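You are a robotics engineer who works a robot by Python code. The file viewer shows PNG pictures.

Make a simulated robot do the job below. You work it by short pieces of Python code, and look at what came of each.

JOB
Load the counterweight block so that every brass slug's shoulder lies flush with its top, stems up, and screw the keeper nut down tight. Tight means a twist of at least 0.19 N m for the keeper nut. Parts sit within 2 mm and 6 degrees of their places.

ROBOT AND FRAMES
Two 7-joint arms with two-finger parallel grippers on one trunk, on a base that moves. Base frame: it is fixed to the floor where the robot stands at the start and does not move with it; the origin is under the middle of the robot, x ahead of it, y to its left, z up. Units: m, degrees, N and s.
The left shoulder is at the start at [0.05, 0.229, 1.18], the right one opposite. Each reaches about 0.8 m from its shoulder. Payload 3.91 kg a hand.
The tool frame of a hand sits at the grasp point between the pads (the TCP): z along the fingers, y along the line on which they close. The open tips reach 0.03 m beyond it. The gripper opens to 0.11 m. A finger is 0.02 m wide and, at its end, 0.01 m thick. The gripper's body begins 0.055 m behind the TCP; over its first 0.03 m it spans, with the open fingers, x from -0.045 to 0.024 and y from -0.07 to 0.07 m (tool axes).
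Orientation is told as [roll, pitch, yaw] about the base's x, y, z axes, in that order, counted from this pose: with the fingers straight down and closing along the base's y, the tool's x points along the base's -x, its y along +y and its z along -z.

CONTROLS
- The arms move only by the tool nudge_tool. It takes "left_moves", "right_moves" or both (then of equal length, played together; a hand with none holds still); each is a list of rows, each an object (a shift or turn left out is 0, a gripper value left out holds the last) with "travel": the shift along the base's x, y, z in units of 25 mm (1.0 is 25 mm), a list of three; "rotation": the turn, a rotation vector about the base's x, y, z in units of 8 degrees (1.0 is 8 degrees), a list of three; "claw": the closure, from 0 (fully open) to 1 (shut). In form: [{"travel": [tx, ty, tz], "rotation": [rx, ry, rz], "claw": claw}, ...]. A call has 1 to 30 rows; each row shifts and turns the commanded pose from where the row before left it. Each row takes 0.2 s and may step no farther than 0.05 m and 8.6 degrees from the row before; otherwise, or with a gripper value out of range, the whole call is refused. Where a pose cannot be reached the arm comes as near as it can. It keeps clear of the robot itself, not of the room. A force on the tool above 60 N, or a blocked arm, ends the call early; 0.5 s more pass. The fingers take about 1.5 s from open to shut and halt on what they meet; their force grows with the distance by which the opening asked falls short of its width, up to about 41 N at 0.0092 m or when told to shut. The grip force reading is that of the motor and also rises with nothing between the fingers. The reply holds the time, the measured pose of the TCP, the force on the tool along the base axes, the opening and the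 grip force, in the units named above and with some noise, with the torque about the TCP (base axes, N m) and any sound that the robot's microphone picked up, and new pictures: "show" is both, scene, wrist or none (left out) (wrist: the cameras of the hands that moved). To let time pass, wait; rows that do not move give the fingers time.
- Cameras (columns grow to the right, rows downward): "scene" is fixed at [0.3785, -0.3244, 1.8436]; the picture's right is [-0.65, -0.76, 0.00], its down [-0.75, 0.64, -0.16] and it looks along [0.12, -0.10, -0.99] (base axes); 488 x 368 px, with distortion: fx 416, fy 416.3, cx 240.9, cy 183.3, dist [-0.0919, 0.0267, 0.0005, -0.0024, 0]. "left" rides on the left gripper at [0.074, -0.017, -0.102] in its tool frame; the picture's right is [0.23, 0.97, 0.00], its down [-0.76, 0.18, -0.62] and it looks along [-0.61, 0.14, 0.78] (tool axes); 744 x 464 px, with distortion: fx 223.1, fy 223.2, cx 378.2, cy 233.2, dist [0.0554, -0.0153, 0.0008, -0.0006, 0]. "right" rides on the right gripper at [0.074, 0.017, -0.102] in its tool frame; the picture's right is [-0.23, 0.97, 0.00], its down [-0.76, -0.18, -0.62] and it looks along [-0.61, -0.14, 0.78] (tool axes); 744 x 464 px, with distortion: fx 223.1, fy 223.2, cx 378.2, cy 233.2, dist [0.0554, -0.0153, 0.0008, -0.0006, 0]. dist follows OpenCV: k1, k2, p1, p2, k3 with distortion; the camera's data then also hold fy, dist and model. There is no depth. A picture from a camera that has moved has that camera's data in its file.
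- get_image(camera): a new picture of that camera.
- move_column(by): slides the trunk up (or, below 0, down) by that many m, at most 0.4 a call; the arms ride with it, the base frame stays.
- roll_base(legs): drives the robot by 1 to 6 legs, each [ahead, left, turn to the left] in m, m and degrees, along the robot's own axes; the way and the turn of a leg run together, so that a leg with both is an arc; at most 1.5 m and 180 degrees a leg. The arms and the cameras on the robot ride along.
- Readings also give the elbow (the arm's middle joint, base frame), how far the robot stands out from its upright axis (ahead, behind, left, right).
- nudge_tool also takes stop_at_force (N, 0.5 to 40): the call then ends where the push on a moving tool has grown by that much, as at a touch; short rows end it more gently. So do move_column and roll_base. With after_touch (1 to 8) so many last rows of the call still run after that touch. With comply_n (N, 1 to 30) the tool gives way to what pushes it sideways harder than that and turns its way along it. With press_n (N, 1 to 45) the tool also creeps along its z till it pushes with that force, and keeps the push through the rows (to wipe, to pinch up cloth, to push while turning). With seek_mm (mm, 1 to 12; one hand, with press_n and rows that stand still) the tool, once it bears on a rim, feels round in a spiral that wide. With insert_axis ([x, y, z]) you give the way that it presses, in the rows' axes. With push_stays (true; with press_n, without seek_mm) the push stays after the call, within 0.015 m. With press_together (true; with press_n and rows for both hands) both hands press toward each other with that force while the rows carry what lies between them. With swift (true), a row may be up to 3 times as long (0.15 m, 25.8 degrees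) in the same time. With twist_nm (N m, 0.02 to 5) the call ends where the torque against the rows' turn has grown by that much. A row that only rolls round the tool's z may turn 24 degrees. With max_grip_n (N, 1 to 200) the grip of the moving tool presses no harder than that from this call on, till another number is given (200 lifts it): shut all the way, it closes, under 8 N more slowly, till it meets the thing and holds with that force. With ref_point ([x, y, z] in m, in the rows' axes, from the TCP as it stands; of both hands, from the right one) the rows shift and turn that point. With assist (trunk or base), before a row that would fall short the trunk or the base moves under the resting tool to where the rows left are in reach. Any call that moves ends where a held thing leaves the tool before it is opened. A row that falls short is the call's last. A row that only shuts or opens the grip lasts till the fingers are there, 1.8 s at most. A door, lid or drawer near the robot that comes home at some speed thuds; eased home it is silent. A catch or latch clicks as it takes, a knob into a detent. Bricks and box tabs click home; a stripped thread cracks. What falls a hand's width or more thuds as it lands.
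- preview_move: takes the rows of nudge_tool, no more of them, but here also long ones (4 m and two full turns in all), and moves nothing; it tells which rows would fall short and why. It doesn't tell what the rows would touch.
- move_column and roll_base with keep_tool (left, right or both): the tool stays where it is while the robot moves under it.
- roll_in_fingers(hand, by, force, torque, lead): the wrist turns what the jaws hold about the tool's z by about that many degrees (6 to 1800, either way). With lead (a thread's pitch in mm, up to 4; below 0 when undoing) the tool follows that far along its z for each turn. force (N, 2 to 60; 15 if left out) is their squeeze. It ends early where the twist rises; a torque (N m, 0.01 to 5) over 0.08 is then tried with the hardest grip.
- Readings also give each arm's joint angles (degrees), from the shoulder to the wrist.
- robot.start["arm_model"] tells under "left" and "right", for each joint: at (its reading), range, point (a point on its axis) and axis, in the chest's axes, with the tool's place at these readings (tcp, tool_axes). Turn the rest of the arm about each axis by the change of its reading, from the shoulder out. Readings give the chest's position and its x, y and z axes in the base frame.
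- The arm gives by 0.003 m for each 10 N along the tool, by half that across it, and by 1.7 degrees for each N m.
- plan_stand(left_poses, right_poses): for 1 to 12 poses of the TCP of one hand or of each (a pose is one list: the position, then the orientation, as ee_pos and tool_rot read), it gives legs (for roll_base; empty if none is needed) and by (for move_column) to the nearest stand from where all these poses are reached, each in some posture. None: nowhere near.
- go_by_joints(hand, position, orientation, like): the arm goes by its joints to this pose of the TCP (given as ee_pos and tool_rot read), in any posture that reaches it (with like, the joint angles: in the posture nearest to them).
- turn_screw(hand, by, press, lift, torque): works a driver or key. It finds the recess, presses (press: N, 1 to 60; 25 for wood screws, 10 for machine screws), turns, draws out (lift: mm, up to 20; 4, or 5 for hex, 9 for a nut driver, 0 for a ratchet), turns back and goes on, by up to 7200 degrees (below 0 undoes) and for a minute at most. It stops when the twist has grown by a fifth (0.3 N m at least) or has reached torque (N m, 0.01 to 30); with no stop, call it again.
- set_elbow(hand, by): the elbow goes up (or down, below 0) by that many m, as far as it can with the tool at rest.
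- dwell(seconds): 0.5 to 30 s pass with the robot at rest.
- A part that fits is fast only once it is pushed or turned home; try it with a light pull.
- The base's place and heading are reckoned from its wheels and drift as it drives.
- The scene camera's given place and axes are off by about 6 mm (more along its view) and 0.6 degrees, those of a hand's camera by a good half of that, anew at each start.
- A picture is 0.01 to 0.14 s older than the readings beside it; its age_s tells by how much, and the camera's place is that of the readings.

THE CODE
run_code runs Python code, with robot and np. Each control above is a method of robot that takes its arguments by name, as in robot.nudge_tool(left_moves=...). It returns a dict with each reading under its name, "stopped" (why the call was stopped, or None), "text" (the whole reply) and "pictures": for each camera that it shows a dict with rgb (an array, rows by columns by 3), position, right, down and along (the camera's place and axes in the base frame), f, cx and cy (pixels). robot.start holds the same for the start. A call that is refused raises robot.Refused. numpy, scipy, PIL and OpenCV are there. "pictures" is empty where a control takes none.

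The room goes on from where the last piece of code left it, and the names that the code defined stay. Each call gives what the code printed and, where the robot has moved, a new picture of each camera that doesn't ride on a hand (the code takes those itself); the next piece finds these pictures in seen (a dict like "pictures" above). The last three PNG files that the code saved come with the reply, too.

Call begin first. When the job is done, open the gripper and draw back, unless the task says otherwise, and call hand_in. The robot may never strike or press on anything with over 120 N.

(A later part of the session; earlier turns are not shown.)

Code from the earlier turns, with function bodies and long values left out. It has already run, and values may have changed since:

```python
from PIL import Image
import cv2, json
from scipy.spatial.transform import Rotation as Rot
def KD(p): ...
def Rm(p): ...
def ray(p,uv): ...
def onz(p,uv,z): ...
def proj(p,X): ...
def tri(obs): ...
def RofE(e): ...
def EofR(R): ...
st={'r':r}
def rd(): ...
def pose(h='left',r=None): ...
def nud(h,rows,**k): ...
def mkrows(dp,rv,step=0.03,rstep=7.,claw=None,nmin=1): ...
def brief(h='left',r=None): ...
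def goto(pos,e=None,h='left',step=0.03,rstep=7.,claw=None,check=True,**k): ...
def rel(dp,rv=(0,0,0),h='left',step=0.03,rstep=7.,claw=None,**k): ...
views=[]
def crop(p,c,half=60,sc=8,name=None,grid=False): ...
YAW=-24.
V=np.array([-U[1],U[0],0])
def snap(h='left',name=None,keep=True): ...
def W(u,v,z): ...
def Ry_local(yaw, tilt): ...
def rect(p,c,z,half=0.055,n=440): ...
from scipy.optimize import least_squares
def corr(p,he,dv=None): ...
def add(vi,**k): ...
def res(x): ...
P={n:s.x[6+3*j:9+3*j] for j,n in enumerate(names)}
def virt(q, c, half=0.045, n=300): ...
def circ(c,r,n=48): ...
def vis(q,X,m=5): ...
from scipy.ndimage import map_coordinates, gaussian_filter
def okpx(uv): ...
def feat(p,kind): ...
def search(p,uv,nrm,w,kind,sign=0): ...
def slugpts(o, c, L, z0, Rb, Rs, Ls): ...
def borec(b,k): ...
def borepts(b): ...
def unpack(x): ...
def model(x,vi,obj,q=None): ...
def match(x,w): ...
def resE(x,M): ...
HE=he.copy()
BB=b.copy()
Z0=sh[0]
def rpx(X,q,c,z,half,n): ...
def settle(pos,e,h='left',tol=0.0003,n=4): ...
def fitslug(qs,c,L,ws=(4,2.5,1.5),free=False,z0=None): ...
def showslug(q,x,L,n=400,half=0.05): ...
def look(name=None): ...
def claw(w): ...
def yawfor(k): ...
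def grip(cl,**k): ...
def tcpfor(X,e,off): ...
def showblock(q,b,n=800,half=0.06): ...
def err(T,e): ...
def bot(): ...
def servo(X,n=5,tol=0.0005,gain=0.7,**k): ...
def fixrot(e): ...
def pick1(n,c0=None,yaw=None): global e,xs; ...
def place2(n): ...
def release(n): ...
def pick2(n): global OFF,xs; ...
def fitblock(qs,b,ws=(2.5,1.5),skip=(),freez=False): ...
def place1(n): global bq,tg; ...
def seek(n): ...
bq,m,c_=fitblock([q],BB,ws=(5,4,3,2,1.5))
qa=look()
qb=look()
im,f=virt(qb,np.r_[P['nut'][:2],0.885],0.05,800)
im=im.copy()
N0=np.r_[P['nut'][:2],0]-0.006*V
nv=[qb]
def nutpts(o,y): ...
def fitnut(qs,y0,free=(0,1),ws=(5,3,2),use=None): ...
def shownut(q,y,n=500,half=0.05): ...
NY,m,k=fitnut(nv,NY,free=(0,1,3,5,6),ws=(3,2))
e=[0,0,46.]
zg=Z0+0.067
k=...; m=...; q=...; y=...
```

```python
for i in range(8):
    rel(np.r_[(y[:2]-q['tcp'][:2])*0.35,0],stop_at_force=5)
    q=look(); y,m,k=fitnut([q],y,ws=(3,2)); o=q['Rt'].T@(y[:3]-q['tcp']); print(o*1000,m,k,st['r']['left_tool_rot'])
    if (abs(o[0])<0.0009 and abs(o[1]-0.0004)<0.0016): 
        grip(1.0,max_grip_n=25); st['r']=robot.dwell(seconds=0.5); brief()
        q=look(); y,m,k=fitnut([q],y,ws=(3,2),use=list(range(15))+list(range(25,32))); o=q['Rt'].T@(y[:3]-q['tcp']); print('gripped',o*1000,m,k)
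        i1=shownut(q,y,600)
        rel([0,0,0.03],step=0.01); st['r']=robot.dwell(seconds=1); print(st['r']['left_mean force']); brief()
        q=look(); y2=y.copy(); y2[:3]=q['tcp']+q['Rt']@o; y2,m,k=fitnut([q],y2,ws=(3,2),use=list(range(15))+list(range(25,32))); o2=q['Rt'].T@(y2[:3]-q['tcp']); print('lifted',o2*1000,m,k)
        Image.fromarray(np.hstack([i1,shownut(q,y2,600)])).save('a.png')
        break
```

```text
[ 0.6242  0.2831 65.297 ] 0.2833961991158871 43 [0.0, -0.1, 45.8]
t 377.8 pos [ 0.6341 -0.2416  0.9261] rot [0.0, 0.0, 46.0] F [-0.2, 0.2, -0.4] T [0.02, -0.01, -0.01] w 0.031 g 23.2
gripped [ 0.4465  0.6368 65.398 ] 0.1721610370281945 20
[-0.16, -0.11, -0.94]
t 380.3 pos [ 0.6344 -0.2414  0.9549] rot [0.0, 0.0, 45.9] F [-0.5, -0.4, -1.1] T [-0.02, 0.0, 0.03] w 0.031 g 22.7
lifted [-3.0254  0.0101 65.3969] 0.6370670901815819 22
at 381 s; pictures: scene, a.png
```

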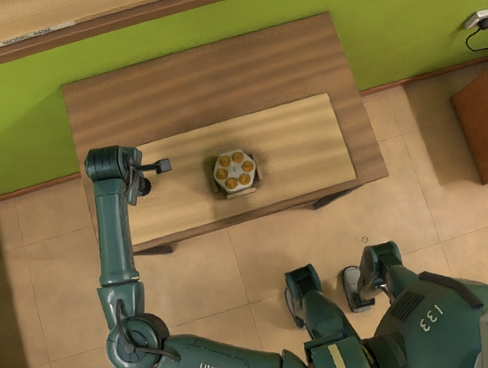

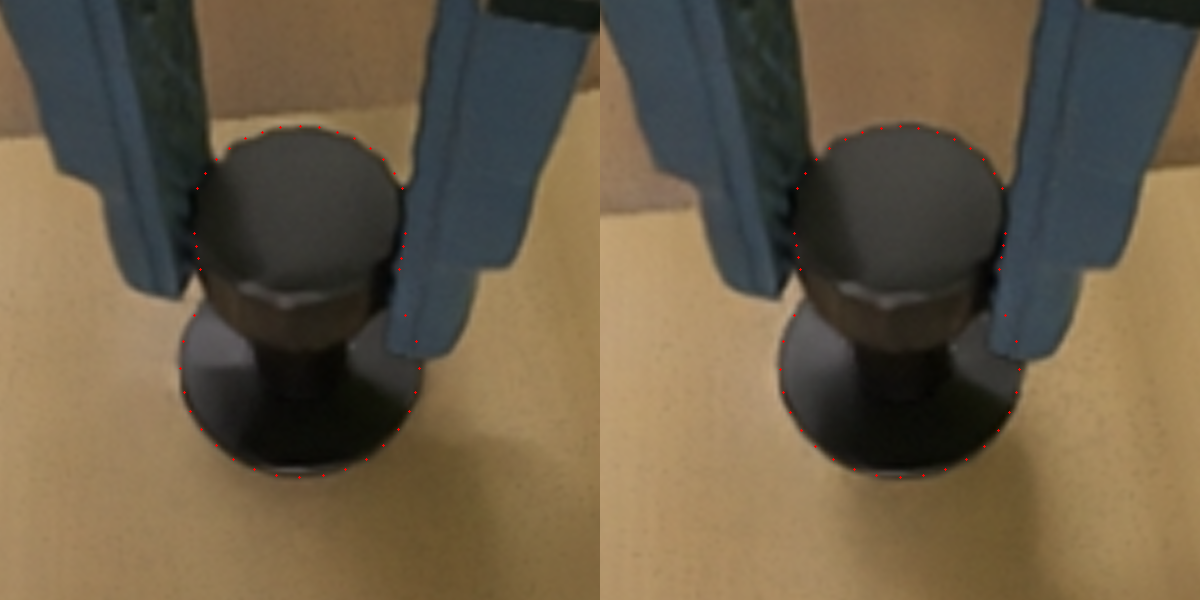

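```python
offs=np.array([v['Rt'].T@(v['position']-v['tcp']) for v in views]); print(np.median(offs,0),offs.std(0),offs[-3:])
Ms=np.array([Rm(v)@v['Rt'] for v in views]); Mm=Rot.from_matrix(Ms).mean().as_matrix(); CO=np.median(offs,0)
def look(name=None):
    p=snap(name=name); p['Rt']=Rm(p).T@Mm; p['tcp']=p['position']-p['Rt']@CO
    return corr(p,HE)
NU=list(range(15))+list(range(25,32))
for i in range(2):
    q=look(); y2=y.copy(); y2[:3]=q['tcp']+q['Rt']@o; y2,m,k=fitnut([q],y2,ws=(3,2),use=NU); o2=q['Rt'].T@(y2[:3]-q['tcp']); print('lifted',o2*1000,m,k,q['tcp']-pose()[0])
```

```text
[ 0.0737 -0.0168 -0.1004] [0.0011 0.0009 0.0009] [[ 0.0742 -0.0166 -0.0998]
 [ 0.0744 -0.0164 -0.0997]
 [ 0.0726 -0.0172 -0.1022]]
lifted [-1.0131  0.7212 65.4044] 0.1822612511776257 20 [0.0014 0.0002 0.0018]
lifted [-0.9875  0.7096 65.4044] 0.21386210708635855 20 [0.0014 0.0003 0.0018]
at 382 s; pictures: scene
```

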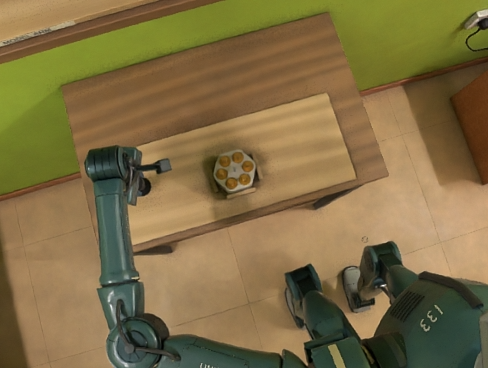

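```python
OFF=np.array([-0.0008,0.0006,0.065]); filled=[0,1,2,3,4,5]
p,_=pose(); goto(np.r_[p[:2],1.025],check=False)
e=[0,0,126.8]
goto(tcpfor(np.r_[BB[:2],0.96],e,OFF),e,check=False); fixrot(e); brief(); print(st['r']['left_joint angles'])
def fitblock2(q,b,ws=(3,2,1.5)):
    # as fitblock, but hides what the held nut covers
    nb=q['tcp']+q['Rt']@OFF
    hide=np.zeros((464,744),np.uint8)
    for pts in (np.vstack([circ(nb,0.024,24),circ(nb+[0,0,0.003],0.024,24)]),np.vstack([circ(nb,0.012,24),circ(nb+[0,0,0.04],0.019,24),circ(nb+[0,0,0.053],0.019,24)])):
        cv2.fillConvexPoly(hide,cv2.convexHull(np.round(proj(q,pts)).astype(np.int32)),1)
    y=np.array([b[0],b[1],b[4]])
    def mk(y): bb=b.copy(); bb[0],bb[1],bb[4]=y; return bb
    for w in ws:
        X,T=borepts(mk(y)); uv=proj(q,X); t=proj(q,T)-uv; t/=np.linalg.norm(t,axis=1)[:,None]; nr=np.c_[t[:,1],-t[:,0]]
        m,g,ok=search(q,uv,nr,w,'blue'); ok&=(g>6)&(uv[:,1]>3)&(uv[:,1]<262)
        im=gaussian_filter(q['rgb'].astype(float),(0.7,0.7,0)); bad=cv2.dilate((im[...,2]>im[...,0]+6).astype(np.uint8),np.ones((5,5),np.uint8))|hide
        for k in range(6):
            c=borec(mk(y),k); cv2.fillConvexPoly(bad,cv2.convexHull(np.round(proj(q,np.vstack([circ(c,0.008,12),circ(c+[0,0,0.031],0.008,12)]))).astype(np.int32)),1)
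        ok&=bad[np.clip(np.round(uv[:,1]).astype(int),0,463),np.clip(np.round(uv[:,0]).astype(int),0,743)]==0
        f=lambda y: np.r_[(y[2]-b[4])/0.03*0.5,((proj(q,borepts(mk(y))[0])-m)*nr).sum(1)[ok]]
        s=least_squares(f,y,loss='cauchy',f_scale=0.5,x_scale=0.001); y=s.x
    return mk(y),np.median(np.abs(s.fun)),len(s.fun)
def nuterr():
    global q,bq
    q=look(); bq,m,c_=fitblock2(q,BB); d=bq[:3]-(q['tcp']+q['Rt']@OFF)
    print('block',(bq-BB)[[0,1,4]]*1000,round(m,2),c_,'err',d*1000,st['r']['left_tool_rot']); return d
d=nuterr()
rel(np.r_[d[:2]*0.6,d[2]+0.037],step=0.005,stop_at_force=4)
d=nuterr()
Image.fromarray(showblock(q,bq,800)).save('a.png')
```

```text
t 385.8 pos [ 0.5226 -0.4312  1.0274] rot [-0.2, -0.1, 126.5] F [-0.1, -0.4, -1.3] T [-0.01, 0.0, 0.02] w 0.031 g 22.9
[88.6, 53.0, -81.5, 98.3, -89.9, 97.5, 15.7]
block [ 1.2573  0.1251 11.2942] 0.2 58 err [  0.6674  -0.9119 -55.2884] [-0.1, -0.1, 126.4]
block [1.6761 0.0799 4.8318] 0.18 51 err [  0.6551  -0.153  -36.781 ] [-0.1, -0.1, 126.4]
at 388 s; pictures: scene, a.png
```

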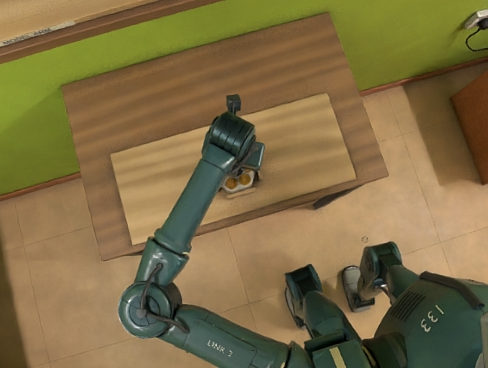

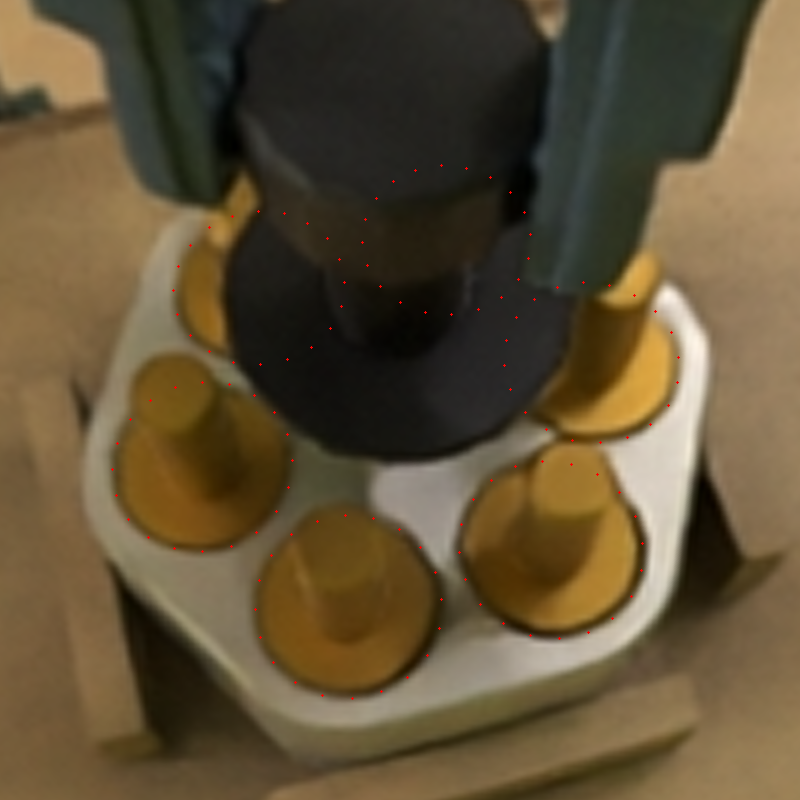

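```python
BB[[0,1,4]]=bq[[0,1,4]]
r=rel([0,0,-0.012],step=0.002,stop_at_force=3); brief(); d=nuterr()
if not r['stopped'] and np.linalg.norm(d[:2])<0.0012:
    r=rel([0,0,-0.02],step=0.0015,stop_at_force=3); brief(); d=nuterr()
Image.fromarray(showblock(q,bq,800)).save('a.png')
```

```text
t 389.6 pos [ 0.5231 -0.4327  0.9956] rot [-0.1, -0.1, 126.4] F [-0.8, 0.3, -1.2] T [-0.01, 0.0, 0.04] w 0.031 g 22.9
block [-1.5653  0.5474  1.6359] 0.28 50 err [  0.9306   0.7718 -24.8292] [-0.1, -0.1, 126.4]
at 390 s; pictures: scene, a.png
```

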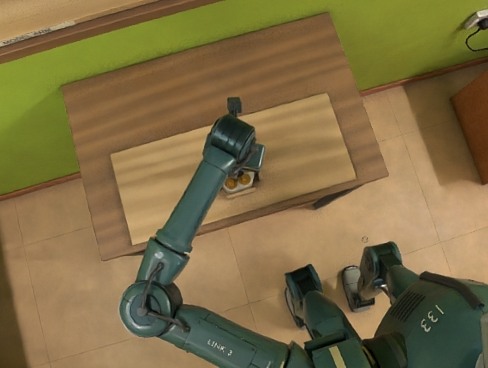

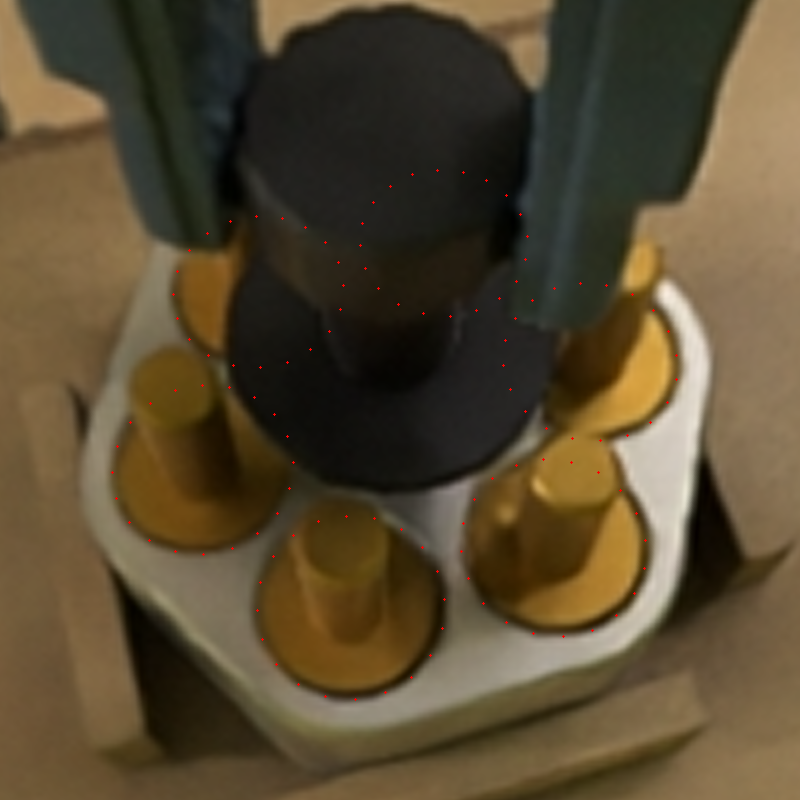

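```python
rel(np.r_[d[:2]*0.5,-0.002],stop_at_force=3); d=nuterr()
r=rel([0,0,-0.021],step=0.0015,stop_at_force=3); brief(); d=nuterr(); print(r['text'][-400:])
Image.fromarray(showblock(q,bq,800)).save('a.png')
```

```text
block [-0.6525  1.1568  2.0947] 0.22 50 err [  0.4259   0.08   -22.1543] [-0.1, -0.1, 126.4]
STOPPED: stopped in row 13 (left hand): the force on the tool changed by as much as was asked; the commanded pose now lies on the row's line, as far along as the tool got
t 394.4 pos [ 0.5242 -0.4314  0.9771] rot [-0.1, -0.3, 126.5] F [0.4, 0.5, 0.6] T [0.04, 0.06, -0.01] w 0.031 g 22.6
block [-0.6044  0.4286  2.83  ] 0.25 43 err [ 0.2564 -0.445  -6.0927] [-0.1, -0.3, 126.5]
 left (down, up): [-0.4, 0.103]
robot x, y, heading: [-0.0217, -0.4823, -23.9]
stands out: [0.574, 0.295, 0.53, 0.601]
chest position: [-0.0204, -0.4834, 1.1805]
chest axes: [[0.9145, -0.4047, 0.0], [0.4047, 0.9145, 0.0], [0.0, 0.0, 1.0]]
stopped in row 13 (left hand): the force on the tool changed by as much as was asked; the commanded pose now lies on the row's line, as far along as the tool got
at 395 s; pictures: scene, a.png
```

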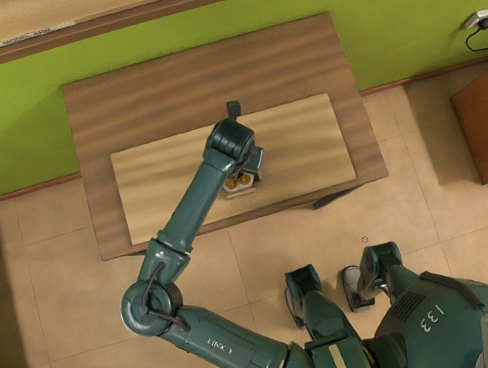

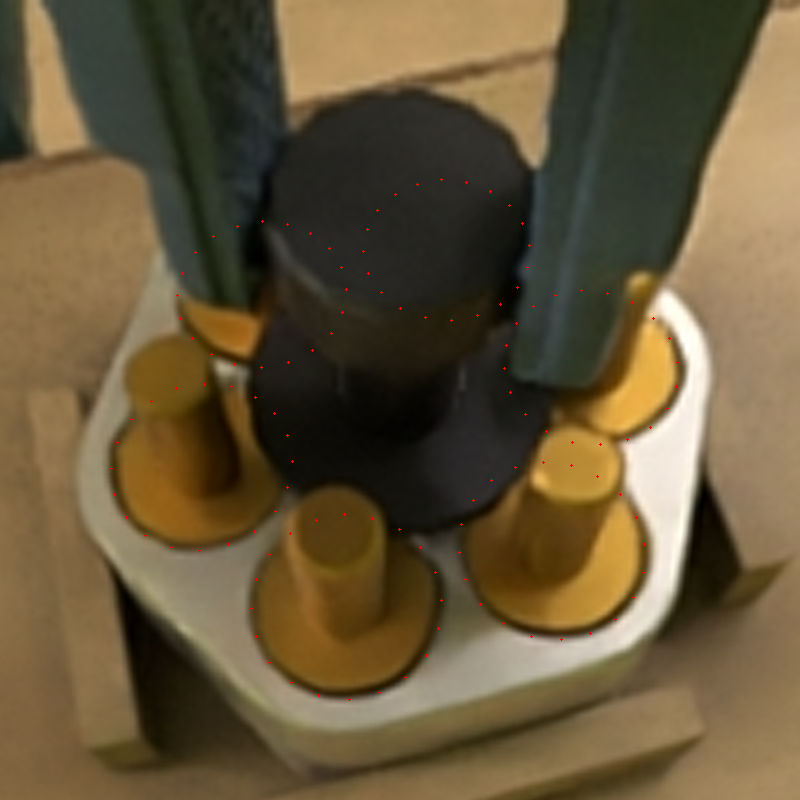

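```python
def turn(deg,per=6.,**k):
    n_=int(np.ceil(abs(deg)/per)); rows=[{'rotation':[0,0,deg/n_/8]} for _ in range(n_)]
    return nud('left',rows,**k)
for i in range(3):
    r=turn(-52,per=5,press_n=4,twist_nm=0.12); brief()
    print([l for l in r['text'].split('\n') if any(w in l for w in('sound','heard','click','crack','allow'))])
    if r['stopped']: break
d=nuterr(); Image.fromarray(showblock(q,bq,800)).save('a.png')
```

```text
t 397.6 pos [ 0.524  -0.4315  0.9769] rot [0.0, -0.2, 74.4] F [-1.9, 1.7, 2.7] T [0.03, 0.02, 0.03] w 0.031 g 22.2
["left joints allow a turn about the tool's z of: [130.0, -210.0]"]
t 400.2 pos [ 0.5238 -0.4313  0.9767] rot [0.0, -0.2, 22.7] F [-1.7, 2.5, 3.1] T [-0.02, -0.01, 0.02] w 0.031 g 22.8
["left joints allow a turn about the tool's z of: [80.0, -260.0]"]
t 402.8 pos [ 0.5229 -0.4317  0.9759] rot [0.0, -0.2, -29.4] F [-2.0, 2.5, 5.2] T [-0.02, 0.0, 0.05] w 0.031 g 23.0
["left joints allow a turn about the tool's z of: [30.0, -310.0]"]
block [-1.2363 -0.3246  6.551 ] 0.16 40 err [-0.6447  0.2591 -4.9242] [0.0, 0.0, -29.4]
at 403 s; pictures: scene, a.png
```

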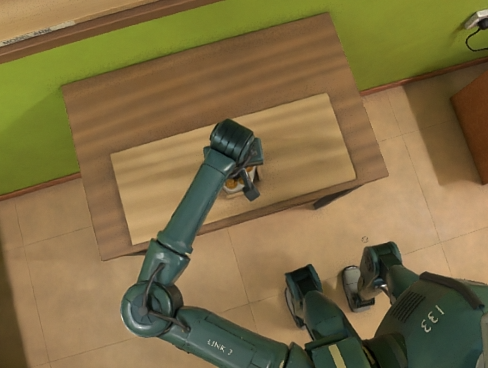

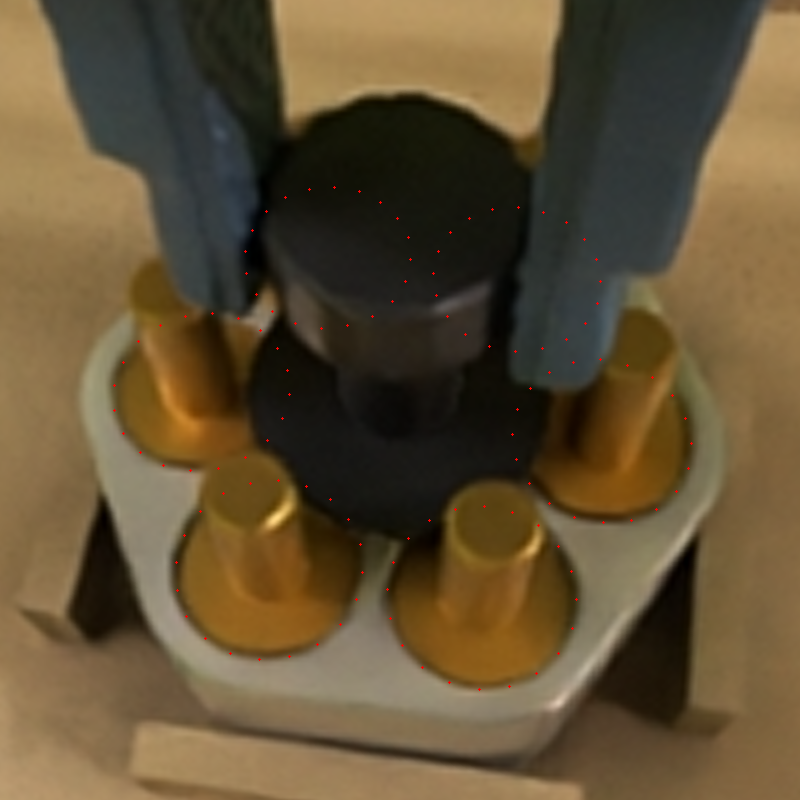

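```python
def regrip(back=180,force=25):
    grip(claw(0.044)); 
    turn(back,per=15)
    q=look(); y0=NY.copy(); y0[:2]=BB[:2]; y0[2]=BB[2]+0.003
    bq,m,c_=fitblock2(q,BB); d=bq[:3]-(q['tcp']+q['Rt']@np.array([-0.0003,0.0006,0.065]))
    for i in range(4):
        if np.linalg.norm(d[:2])<0.0012: break
        rel(np.r_[d[:2]*0.4,0],stop_at_force=5)
        q=look(); bq,m,c_=fitblock2(q,BB); d=bq[:3]-(q['tcp']+q['Rt']@np.array([-0.0003,0.0006,0.065]))
    print('regrip err',d*1000,'block',(bq-BB)[[0,1,4]]*1000)
    grip(1.0,max_grip_n=force); st['r']=robot.dwell(seconds=0.5); brief()
    return q
def stroke(total=180,parts=2,tw=0.12):
    for i in range(parts):
        r=turn(-total/parts,per=5,press_n=4,twist_nm=tw); brief()
        ex=[l for l in r['text'].split('\n') if any(w in l for w in('sound','heard','click','crack'))]
        if ex: print(ex)
        if r['stopped']: return True
    return False
q=regrip(); i1=virt(q,BB[:3]+[0,0,0.015],0.06,700)[0]
done=stroke()
q=look(); Image.fromarray(np.hstack([i1,virt(q,BB[:3]+[0,0,0.015],0.06,700)[0]])).save('a.png')
```

```text
regrip err [ 0.062   0.2591 -3.3652] block [0.8467 0.3715 3.6802]
t 409.0 pos [ 0.5245 -0.4319  0.9749] rot [-0.2, 0.0, 150.5] F [-0.1, 1.0, 0.5] T [-0.05, 0.02, 0.0] w 0.0307 g 23.9
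t 413.1 pos [ 0.524  -0.432   0.9746] rot [-0.2, 0.0, 60.5] F [-2.0, 2.6, 3.8] T [0.02, 0.05, 0.06] w 0.0307 g 23.8
t 417.1 pos [ 0.5229 -0.4313  0.9733] rot [0.0, 0.0, -29.5] F [-1.7, 2.5, 4.1] T [0.06, 0.03, 0.07] w 0.0307 g 24.0
at 418 s; pictures: scene, a.png
```

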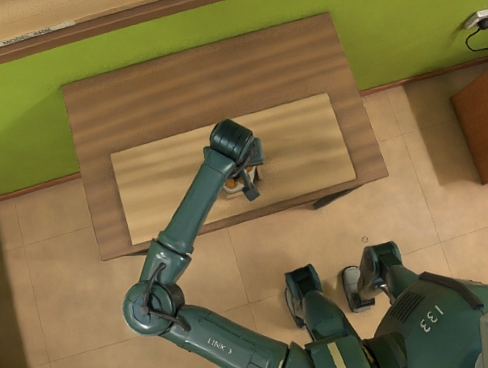

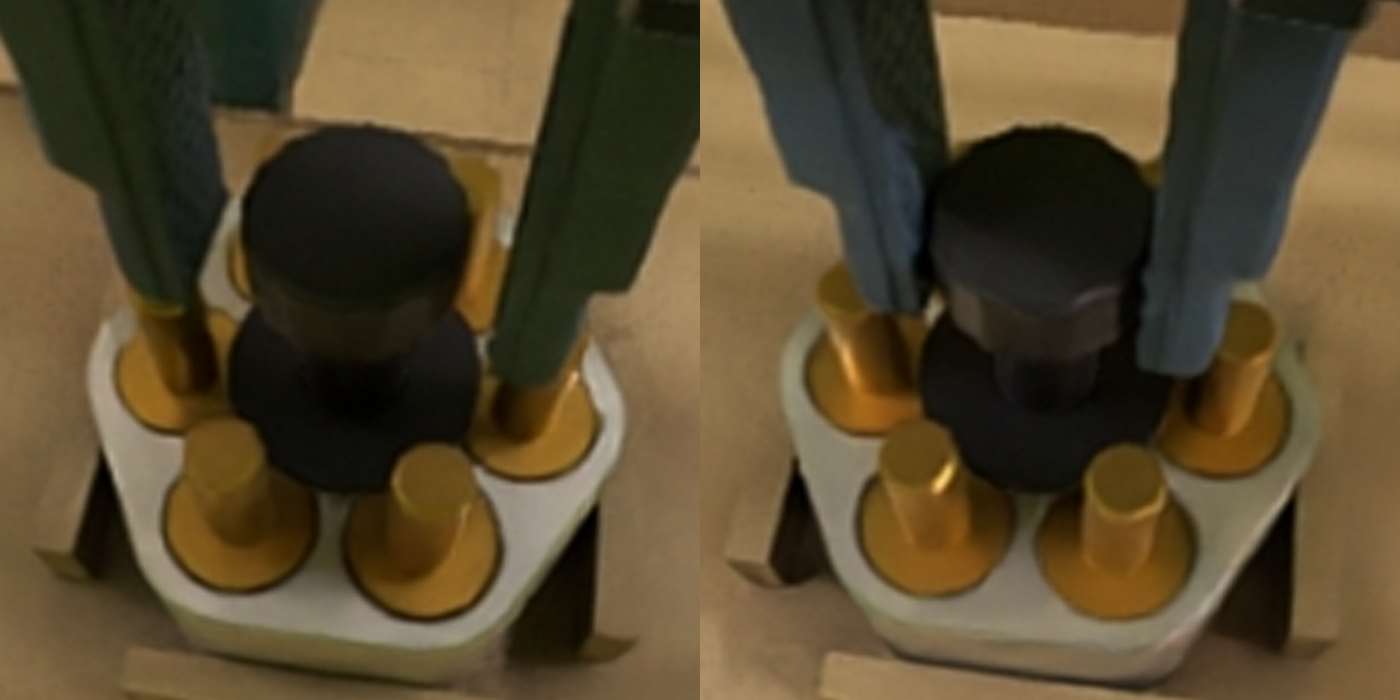

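```python
def regrip(back=180,force=25,z=0.9745):
    grip(claw(0.044)); 
    rel([0,0,z-pose()[0][2]])
    turn(back,per=15)
    O=np.array([-0.0003,0.0006,0.065])
    q=look(); bq,m,c_=fitblock2(q,BB); d=bq[:3]-(q['tcp']+q['Rt']@O)
    for i in range(4):
        if np.linalg.norm(d[:2])<0.0012: break
        rel(np.r_[d[:2]*0.4,0],stop_at_force=5)
        q=look(); bq,m,c_=fitblock2(q,BB); d=bq[:3]-(q['tcp']+q['Rt']@O)
    print('regrip err',d*1000,'block',(bq-BB)[[0,1,4]]*1000)
    grip(1.0,max_grip_n=force); st['r']=robot.dwell(seconds=0.5); brief()
    return q
for j in range(2):
    q=regrip(); done=stroke()
    if done: break
q=look(); Image.fromarray(virt(q,BB[:3]+[0,0,0.015],0.06,700)[0]).save('a.png')
```

```text
regrip err [-0.2865  0.6957 -2.4186] block [0.3574 1.1631 2.2271]
t 424.0 pos [ 0.525  -0.4305  0.9731] rot [0.0, 0.1, 150.4] F [-0.2, -0.3, -0.2] T [-0.01, 0.0, 0.0] w 0.0308 g 22.7
t 428.0 pos [ 0.5229 -0.4321  0.9717] rot [0.1, 0.1, 60.6] F [-4.5, 0.7, 4.3] T [0.03, -0.02, 0.03] w 0.0308 g 23.4
t 432.0 pos [ 0.5224 -0.4307  0.9716] rot [0.1, 0.1, -29.4] F [-2.1, 3.1, 4.1] T [0.0, 0.02, 0.05] w 0.0308 g 23.3
regrip err [-0.7012  0.0242 -0.7254] block [-0.0693  1.6541  5.2227]
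t 438.3 pos [ 0.5251 -0.4313  0.9703] rot [0.2, 0.1, 150.4] F [-0.2, 0.4, -0.9] T [-0.01, -0.02, 0.01] w 0.0307 g 23.6
t 442.4 pos [ 0.5243 -0.4316  0.97  ] rot [0.2, 0.1, 60.4] F [-4.4, -0.2, 4.2] T [0.03, 0.01, 0.03] w 0.0307 g 23.6
t 446.4 pos [ 0.524  -0.4314  0.9699] rot [0.2, 0.1, -29.3] F [-2.3, 1.5, 3.9] T [0.0, 0.03, 0.05] w 0.031 g 23.9
at 447 s; pictures: scene, a.png
```

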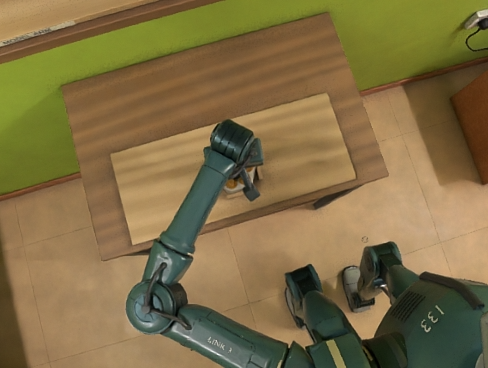

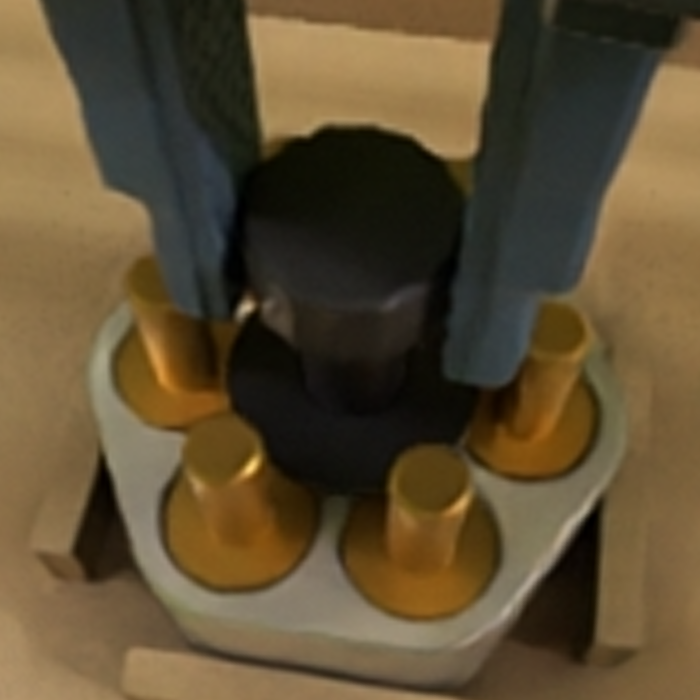

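```python
def nutheight(q):
    bq,m,c_=fitblock2(q,BB); y=NY.copy(); y[:2]=bq[:2]; best=[]
    for z0 in (0.001,0.004):
        y[2]=BB[2]+z0; y1,m,k=fitnut([q],y,free=(2,),ws=(3,2),use=list(range(25,32))); best.append((round((y1[2]-BB[2])*1000,1),round(m,2),k))
    return best
for v in views[-14:]:
    qq=corr(v,HE); print(np.round(EofR(qq['Rt'])[2]),round(qq['tcp'][2],4),nutheight(qq))
grip(claw(0.044)); rel([0,0,0.007]); st['r']=robot.dwell(seconds=0.5); brief()
```

```text
code45:19: RuntimeWarning: invalid value encountered in cast
  c=borec(mk(y),k); cv2.fillConvexPoly(bad,cv2.convexHull(np.round(proj(q,np.vstack([circ(c,0.008,12),circ(c+[0,0,0.031],0.008,12)]))).astype(np.int32)),1)
numpy/_core/fromnumeric.py:3860: RuntimeWarning: Mean of empty slice.
  return _methods._mean(a, axis=axis, dtype=dtype,
numpy/_core/_methods.py:144: RuntimeWarning: invalid value encountered in scalar divide
  ret = ret.dtype.type(ret / rcount)
46.0 0.9549 [(np.float64(1.0), np.float64(nan), 0), (np.float64(4.0), np.float64(nan), 0)]
46.0 0.9567 [(np.float64(1.0), np.float64(nan), 0), (np.float64(4.0), np.float64(nan), 0)]
46.0 0.9567 [(np.float64(1.0), np.float64(nan), 0), (np.float64(4.0), np.float64(nan), 0)]
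127.0 1.0261 [(np.float64(1.0), np.float64(nan), 0), (np.float64(4.0), np.float64(nan), 0)]
126.0 1.0076 [(np.float64(1.0), np.float64(nan), 0), (np.float64(4.0), np.float64(nan), 0)]
127.0 0.9956 [(np.float64(1.0), np.float64(nan), 0), (np.float64(4.0), np.float64(nan), 0)]
127.0 0.9929 [(np.float64(1.0), np.float64(nan), 0), (np.float64(4.0), np.float64(nan), 0)]
127.0 0.9769 [(np.float64(1.0), np.float64(nan), 0), (np.float64(6.8), np.float64(0.3), 7)]
-29.0 0.9757 [(np.float64(1.0), np.float64(nan), 0), (np.float64(5.3), np.float64(0.12), 7)]
151.0 0.9742 [(np.float64(1.0), np.float64(nan), 0), (np.float64(5.5), np.float64(0.27), 6)]
-29.0 0.974 [(np.float64(1.0), np.float64(nan), 0), (np.float64(5.1), np.float64(0.14), 7)]
150.0 0.9732 [(np.float64(1.0), np.float64(nan), 0), (np.float64(5.4), np.float64(0.41), 7)]
150.0 0.9715 [(np.float64(4.5), np.float64(0.12), 7), (np.float64(4.6), np.float64(0.2), 7)]
-29.0 0.9717 [(np.float64(4.3), np.float64(0.1), 7), (np.float64(4.3), np.float64(0.11), 7)]
t 449.0 pos [ 0.5253 -0.4316  0.9756] rot [0.2, 0.1, -29.4] F [-0.1, -0.1, 0.3] T [0.0, 0.0, 0.0] w 0.0437 g 0.0
at 449 s; pictures: scene
```

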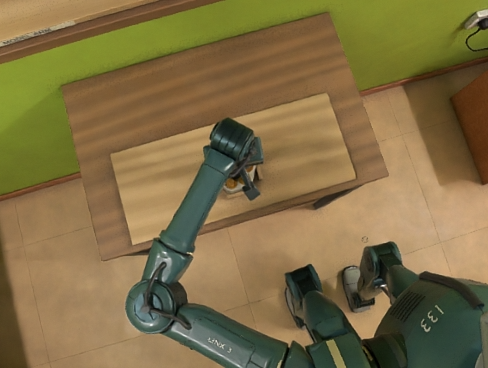

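```python
def regrip(back=180,force=25,z=0.9745):
    grip(claw(0.044)); 
    rel([0,0,0.0015])
    turn(back,per=15)
    for i in range(3):
        dz=z-pose()[0][2]
        if abs(dz)<0.0012: break
        rel([0,0,dz*0.8],stop_at_force=5)
    O=np.array([-0.0003,0.0006,0.065])
    q=look(); bq,m,c_=fitblock2(q,BB); d=bq[:3]-(q['tcp']+q['Rt']@O)
    for i in range(4):
        if np.linalg.norm(d[:2])<0.0012: break
        rel(np.r_[d[:2]*0.4,0],stop_at_force=5)
        q=look(); bq,m,c_=fitblock2(q,BB); d=bq[:3]-(q['tcp']+q['Rt']@O)
    print('regrip err',d*1000,'block',(bq-BB)[[0,1,4]]*1000,'nut',nutheight(q))
    grip(1.0,max_grip_n=force); st['r']=robot.dwell(seconds=0.5); brief()
    return q
for j in range(4):
    q=regrip(); done=stroke()
    if done: break
q=look(); print(nutheight(q)); Image.fromarray(virt(q,BB[:3]+[0,0,0.015],0.06,700)[0]).save('a.png')
```

```text
regrip err [-0.2881  0.0459 -5.785 ] block [ 0.5575 -0.1558  2.2867] nut [(np.float64(3.1), np.float64(0.1), 5), (np.float64(5.9), np.float64(0.51), 5)]
t 454.6 pos [ 0.5259 -0.4315  0.9769] rot [0.0, -0.1, 150.4] F [0.2, 0.0, 1.2] T [-0.02, -0.01, 0.01] w 0.0308 g 22.7
t 458.6 pos [ 0.5236 -0.4319  0.9768] rot [0.0, -0.2, 60.4] F [-0.4, 0.4, 3.2] T [0.05, -0.01, 0.08] w 0.0308 g 23.2
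t 462.6 pos [ 0.5237 -0.4304  0.976 ] rot [0.0, -0.1, -29.5] F [-0.3, 2.0, 5.0] T [0.02, 0.02, 0.03] w 0.0308 g 23.0
regrip err [-0.2532  0.4254 -3.4586] block [-0.0817  0.6476  3.6231] nut [(np.float64(2.6), np.float64(0.15), 6), (np.float64(5.9), np.float64(0.35), 5)]
t 469.5 pos [ 0.5244 -0.4312  0.9742] rot [-0.1, 0.1, 150.4] F [-0.8, 0.7, 0.4] T [0.02, 0.03, 0.0] w 0.0311 g 23.6
t 473.5 pos [ 0.5233 -0.4317  0.9736] rot [-0.2, 0.2, 60.7] F [0.7, 0.2, 2.9] T [0.03, 0.01, 0.05] w 0.0311 g 23.9
t 477.7 pos [ 0.5232 -0.4308  0.9728] rot [-0.1, 0.1, -29.6] F [-2.5, 1.8, 3.8] T [0.04, 0.06, 0.0] w 0.0311 g 23.7
regrip err [-0.0601  0.1113 -2.8967] block [-0.2504  0.372   3.209 ] nut [(np.float64(1.5), np.float64(0.23), 7), (np.float64(5.9), np.float64(0.54), 6)]
t 484.2 pos [ 0.5244 -0.4307  0.9756] rot [0.1, -0.1, 150.4] F [0.7, 1.1, 0.4] T [0.0, -0.02, 0.03] w 0.0311 g 23.4
t 488.2 pos [ 0.5241 -0.4308  0.9753] rot [0.1, -0.1, 60.8] F [-0.7, 1.3, 4.3] T [0.04, 0.06, 0.03] w 0.0311 g 23.3
t 492.2 pos [ 0.5241 -0.4306  0.9749] rot [0.1, -0.1, -29.5] F [-0.6, 1.7, 3.6] T [0.06, 0.03, 0.03] w 0.0311 g 23.4
regrip err [-0.4603 -0.0019 -2.9384] block [-0.3841  0.8784  2.5197] nut [(np.float64(1.1), np.float64(0.24), 7), (np.float64(5.2), np.float64(0.45), 6)]
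t 499.0 pos [ 0.5236 -0.4316  0.9737] rot [0.0, 0.0, 150.5] F [0.2, 0.4, 0.8] T [-0.01, -0.02, -0.02] w 0.0308 g 23.9
t 503.0 pos [ 0.5243 -0.4318  0.9743] rot [0.0, 0.1, 60.7] F [-3.5, 0.2, 4.2] T [0.02, 0.01, 0.04] w 0.0308 g 23.6
t 507.1 pos [ 0.5228 -0.43    0.9743] rot [0.0, 0.0, -29.4] F [-3.4, 2.1, 4.7] T [-0.04, -0.05, 0.11] w 0.0308 g 23.3
[(np.float64(0.5), np.float64(0.07), 7), (np.float64(2.9), np.float64(0.31), 3)]
at 508 s; pictures: scene, a.png
```

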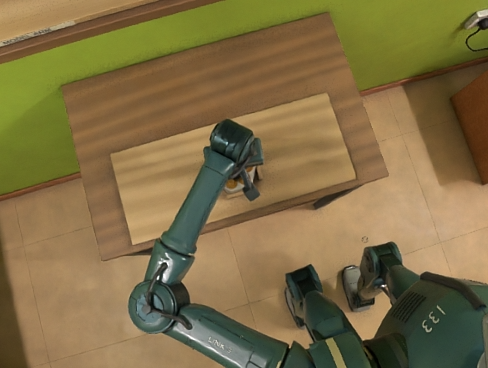

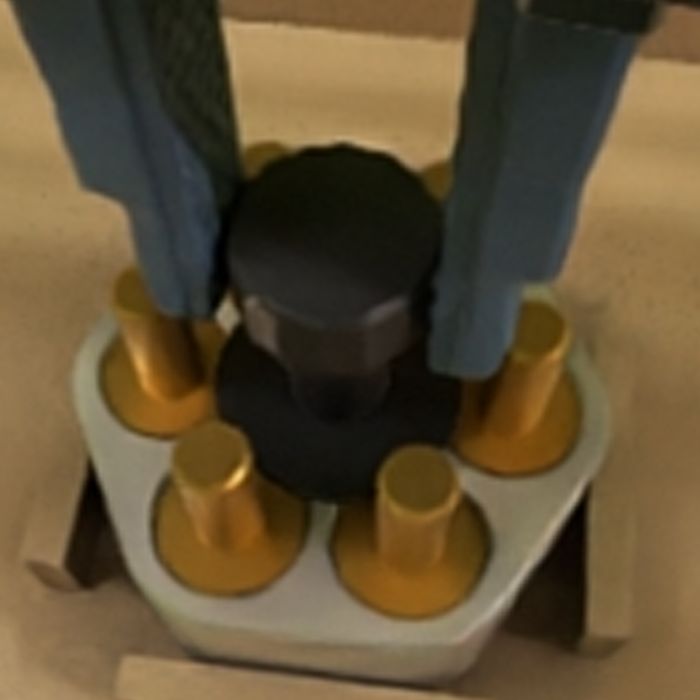

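```python
def torque(n=6):
    T=[]
    for i in range(n):
        st['r']=robot.dwell(seconds=0.5); T.append(st['r']['left_ft_torque'])
    return np.mean(T,0)
print('held',torque())
q=regrip(back=120,force=40,z=0.9735)
T0=torque(8); print('base',T0)
for i in range(12):
    r=turn(-4,per=1,twist_nm=0.25); T=torque(3); print(i,st['r']['left_tool_rot'],T,st['r']['left_wrist_force'],[l for l in r['text'].split('\n') if any(w in l for w in('sound','heard','click','crack'))])
    if T[2]>0.2 or r['stopped']: break
q=look(); bq,m,c_=fitblock2(q,BB); print((bq-BB)[[0,1,4]]*1000,nutheight(q)); Image.fromarray(virt(q,BB[:3]+[0,0,0.015],0.06,700)[0]).save('a.png')
```

```text
held [-0.     -0.0017  0.09  ]
regrip err [-0.1612  0.4214 -2.1788] block [-0.0491 -0.1991  0.7855] nut [(np.float64(1.1), np.float64(0.14), 7), (np.float64(1.1), np.float64(0.14), 7)]
t 515.9 pos [ 0.5254 -0.4319  0.973 ] rot [0.2, 0.0, 90.3] F [-1.6, 0.4, -0.9] T [0.02, 0.02, 0.02] w 0.0304 g 41.0
base [-0.005   0.005   0.0138]
0 [0.3, 0.0, 87.1] [-0.04   -0.0333  0.1267] [-3.4, 1.5, -0.3] []
1 [0.2, 0.1, 82.9] [ 0.0033 -0.0233  0.1733] [-1.6, -1.5, -0.4] []
2 [0.2, 0.1, 79.3] [ 0.01   -0.0267  0.2233] [-2.1, -2.3, 0.2] []
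[ 0.4744  0.2501 -0.1537] [(np.float64(1.7), np.float64(0.11), 7), (np.float64(1.7), np.float64(0.11), 7)]
at 528 s; pictures: scene, a.png
```

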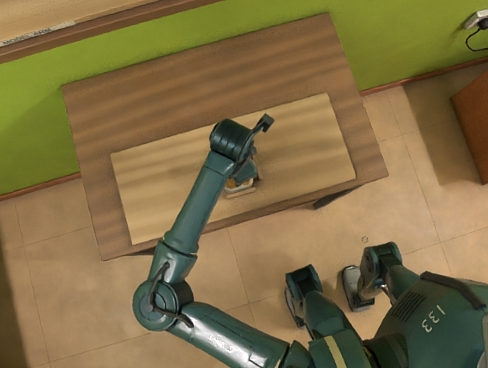

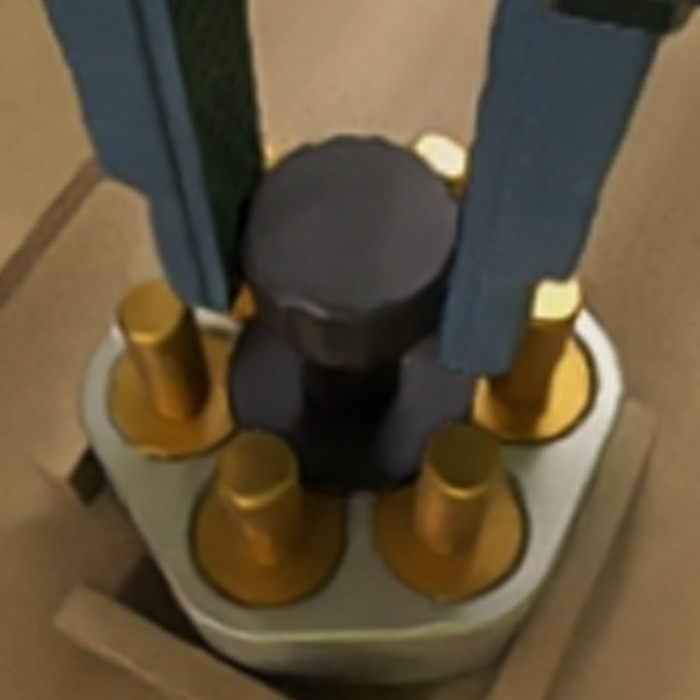

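```python
for i in range(5):
    r=turn(-2.5,per=0.8,twist_nm=0.15); T=torque(6); print(i,st['r']['left_tool_rot'],T,st['r']['left_wrist_force'],st['r']['left_grip_width'],[l for l in r['text'].split('\n') if any(w in l for w in('sound','heard','click','crack'))])
    if T[2]>0.275 or r['stopped']: break
print(r['text'])
q=look(); bq,m,c_=fitblock2(q,BB); print((bq-BB)[[0,1,4]]*1000,nutheight(q)); Image.fromarray(virt(q,BB[:3]+[0,0,0.015],0.06,700)[0]).save('a.png')
```

```text
0 [0.2, 0.1, 76.7] [-0.01    0.005   0.2667] [-1.9, 1.3, -0.2] 0.0304 []
1 [0.3, 0.2, 74.1] [-0.0283 -0.015   0.285 ] [-3.4, 1.2, 0.4] 0.0304 []
clock: 533.4
left_ee_pos: [0.5254, -0.4311, 0.9734]
left_tool_rot: [0.3, 0.1, 74.2]
left_wrist_force: [-1.8, 1.4, -0.4]
left_ft_torque: [-0.03, -0.01, 0.33]
left_grip_width: 0.0304
left_grasp_force: 40.6
left_joint angles: [68.1, 50.5, -63.9, 98.0, -102.4, 100.5, -38.6]
left_elbow: [0.3941, -0.1669, 1.1143]
right_ee_pos: [0.0911, -0.9504, 1.1462]
right_tool_rot: [0.0, 0.0, -23.9]
right_wrist_force: [0.0, -0.3, 0.2]
right_ft_torque: [0.01, -0.01, -0.03]
right_grip_width: 0.1101
right_grasp_force: 0.1
right_joint angles: [19.0, 99.5, 7.9, 123.5, -66.7, 106.9, -143.9]
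right_elbow: [-0.1922, -0.9915, 1.2382]
left joints allow a turn about the tool's z of: [130.0, -210.0]
trunk travel left (down, up): [-0.403, 0.1]
robot x, y, heading: [-0.0217, -0.4823, -23.9]
stands out: [0.536, 0.295, 0.528, 0.602]
chest position: [-0.0207, -0.4836, 1.1829]
chest axes: [[0.9145, -0.4046, 0.0004], [0.4046, 0.9145, 0.0], [-0.0003, 0.0002, 1.0]]
[ 0.1283  0.3422 -4.0189] [(np.float64(1.4), np.float64(0.19), 7), (np.float64(1.4), np.float64(0.19), 7)]
at 537 s; pictures: scene, a.png
```

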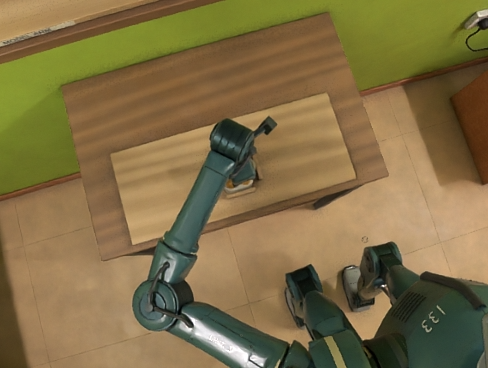

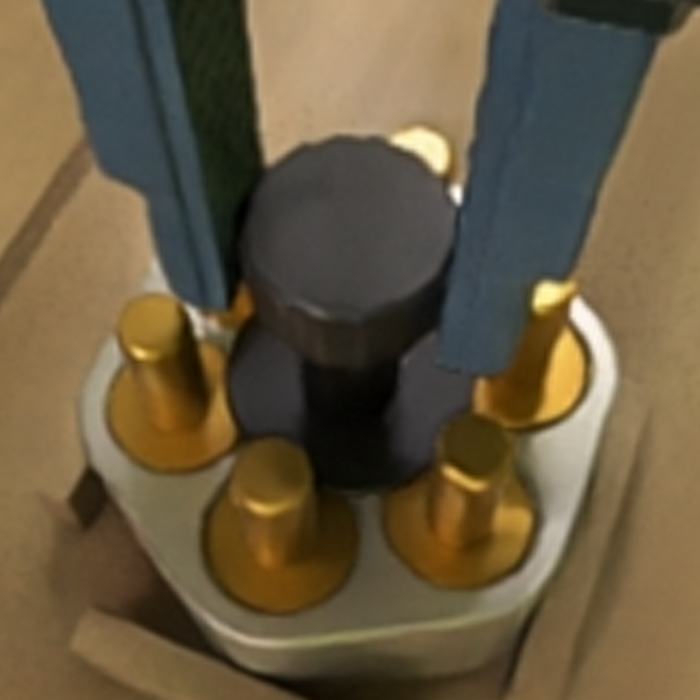

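```python
grip(claw(0.06)); print('free',torque(4))
rel([0,0,0.08],step=0.01,stop_at_force=8); grip(0.0)
goto(W(-0.05,0.0,1.05),[0,0,YAW],check=False)
goto(W(-0.09,0.0,1.02),Ry_local(YAW,45),check=False)
goto(W(-0.085,0.0,0.955),Ry_local(YAW,45),stop_at_force=8,check=False); brief()
qa=look(); Image.fromarray(virt(qa,BB[:3]+[0,0,0.012],0.06,900)[0]).save('a.png')
goto(W(-0.09,0.0,1.04),Ry_local(YAW,45),check=False)
goto(W(0.0,0.0,1.04),[0,0,YAW],check=False)
qb=look(); bq,m,c_=fitblock2(qb,BB); print(bq,np.degrees(bq[4])); Image.fromarray(virt(qb,BB[:3]+[0,0,0.012],0.07,900)[0]).save('b.png')
```

```text
free [-0.0025  0.01    0.015 ]
t 550.1 pos [ 0.4464 -0.3999  1.0128] rot [-0.4, -38.8, -23.6] F [0.1, 1.1, 0.0] T [-0.02, 0.04, 0.0] w 0.1097 g 0.0
[ 0.5226 -0.4303  0.9058  0.031   0.1249  0.0136] 7.158279870781533
at 553 s; pictures: scene, a.png, b.png
```

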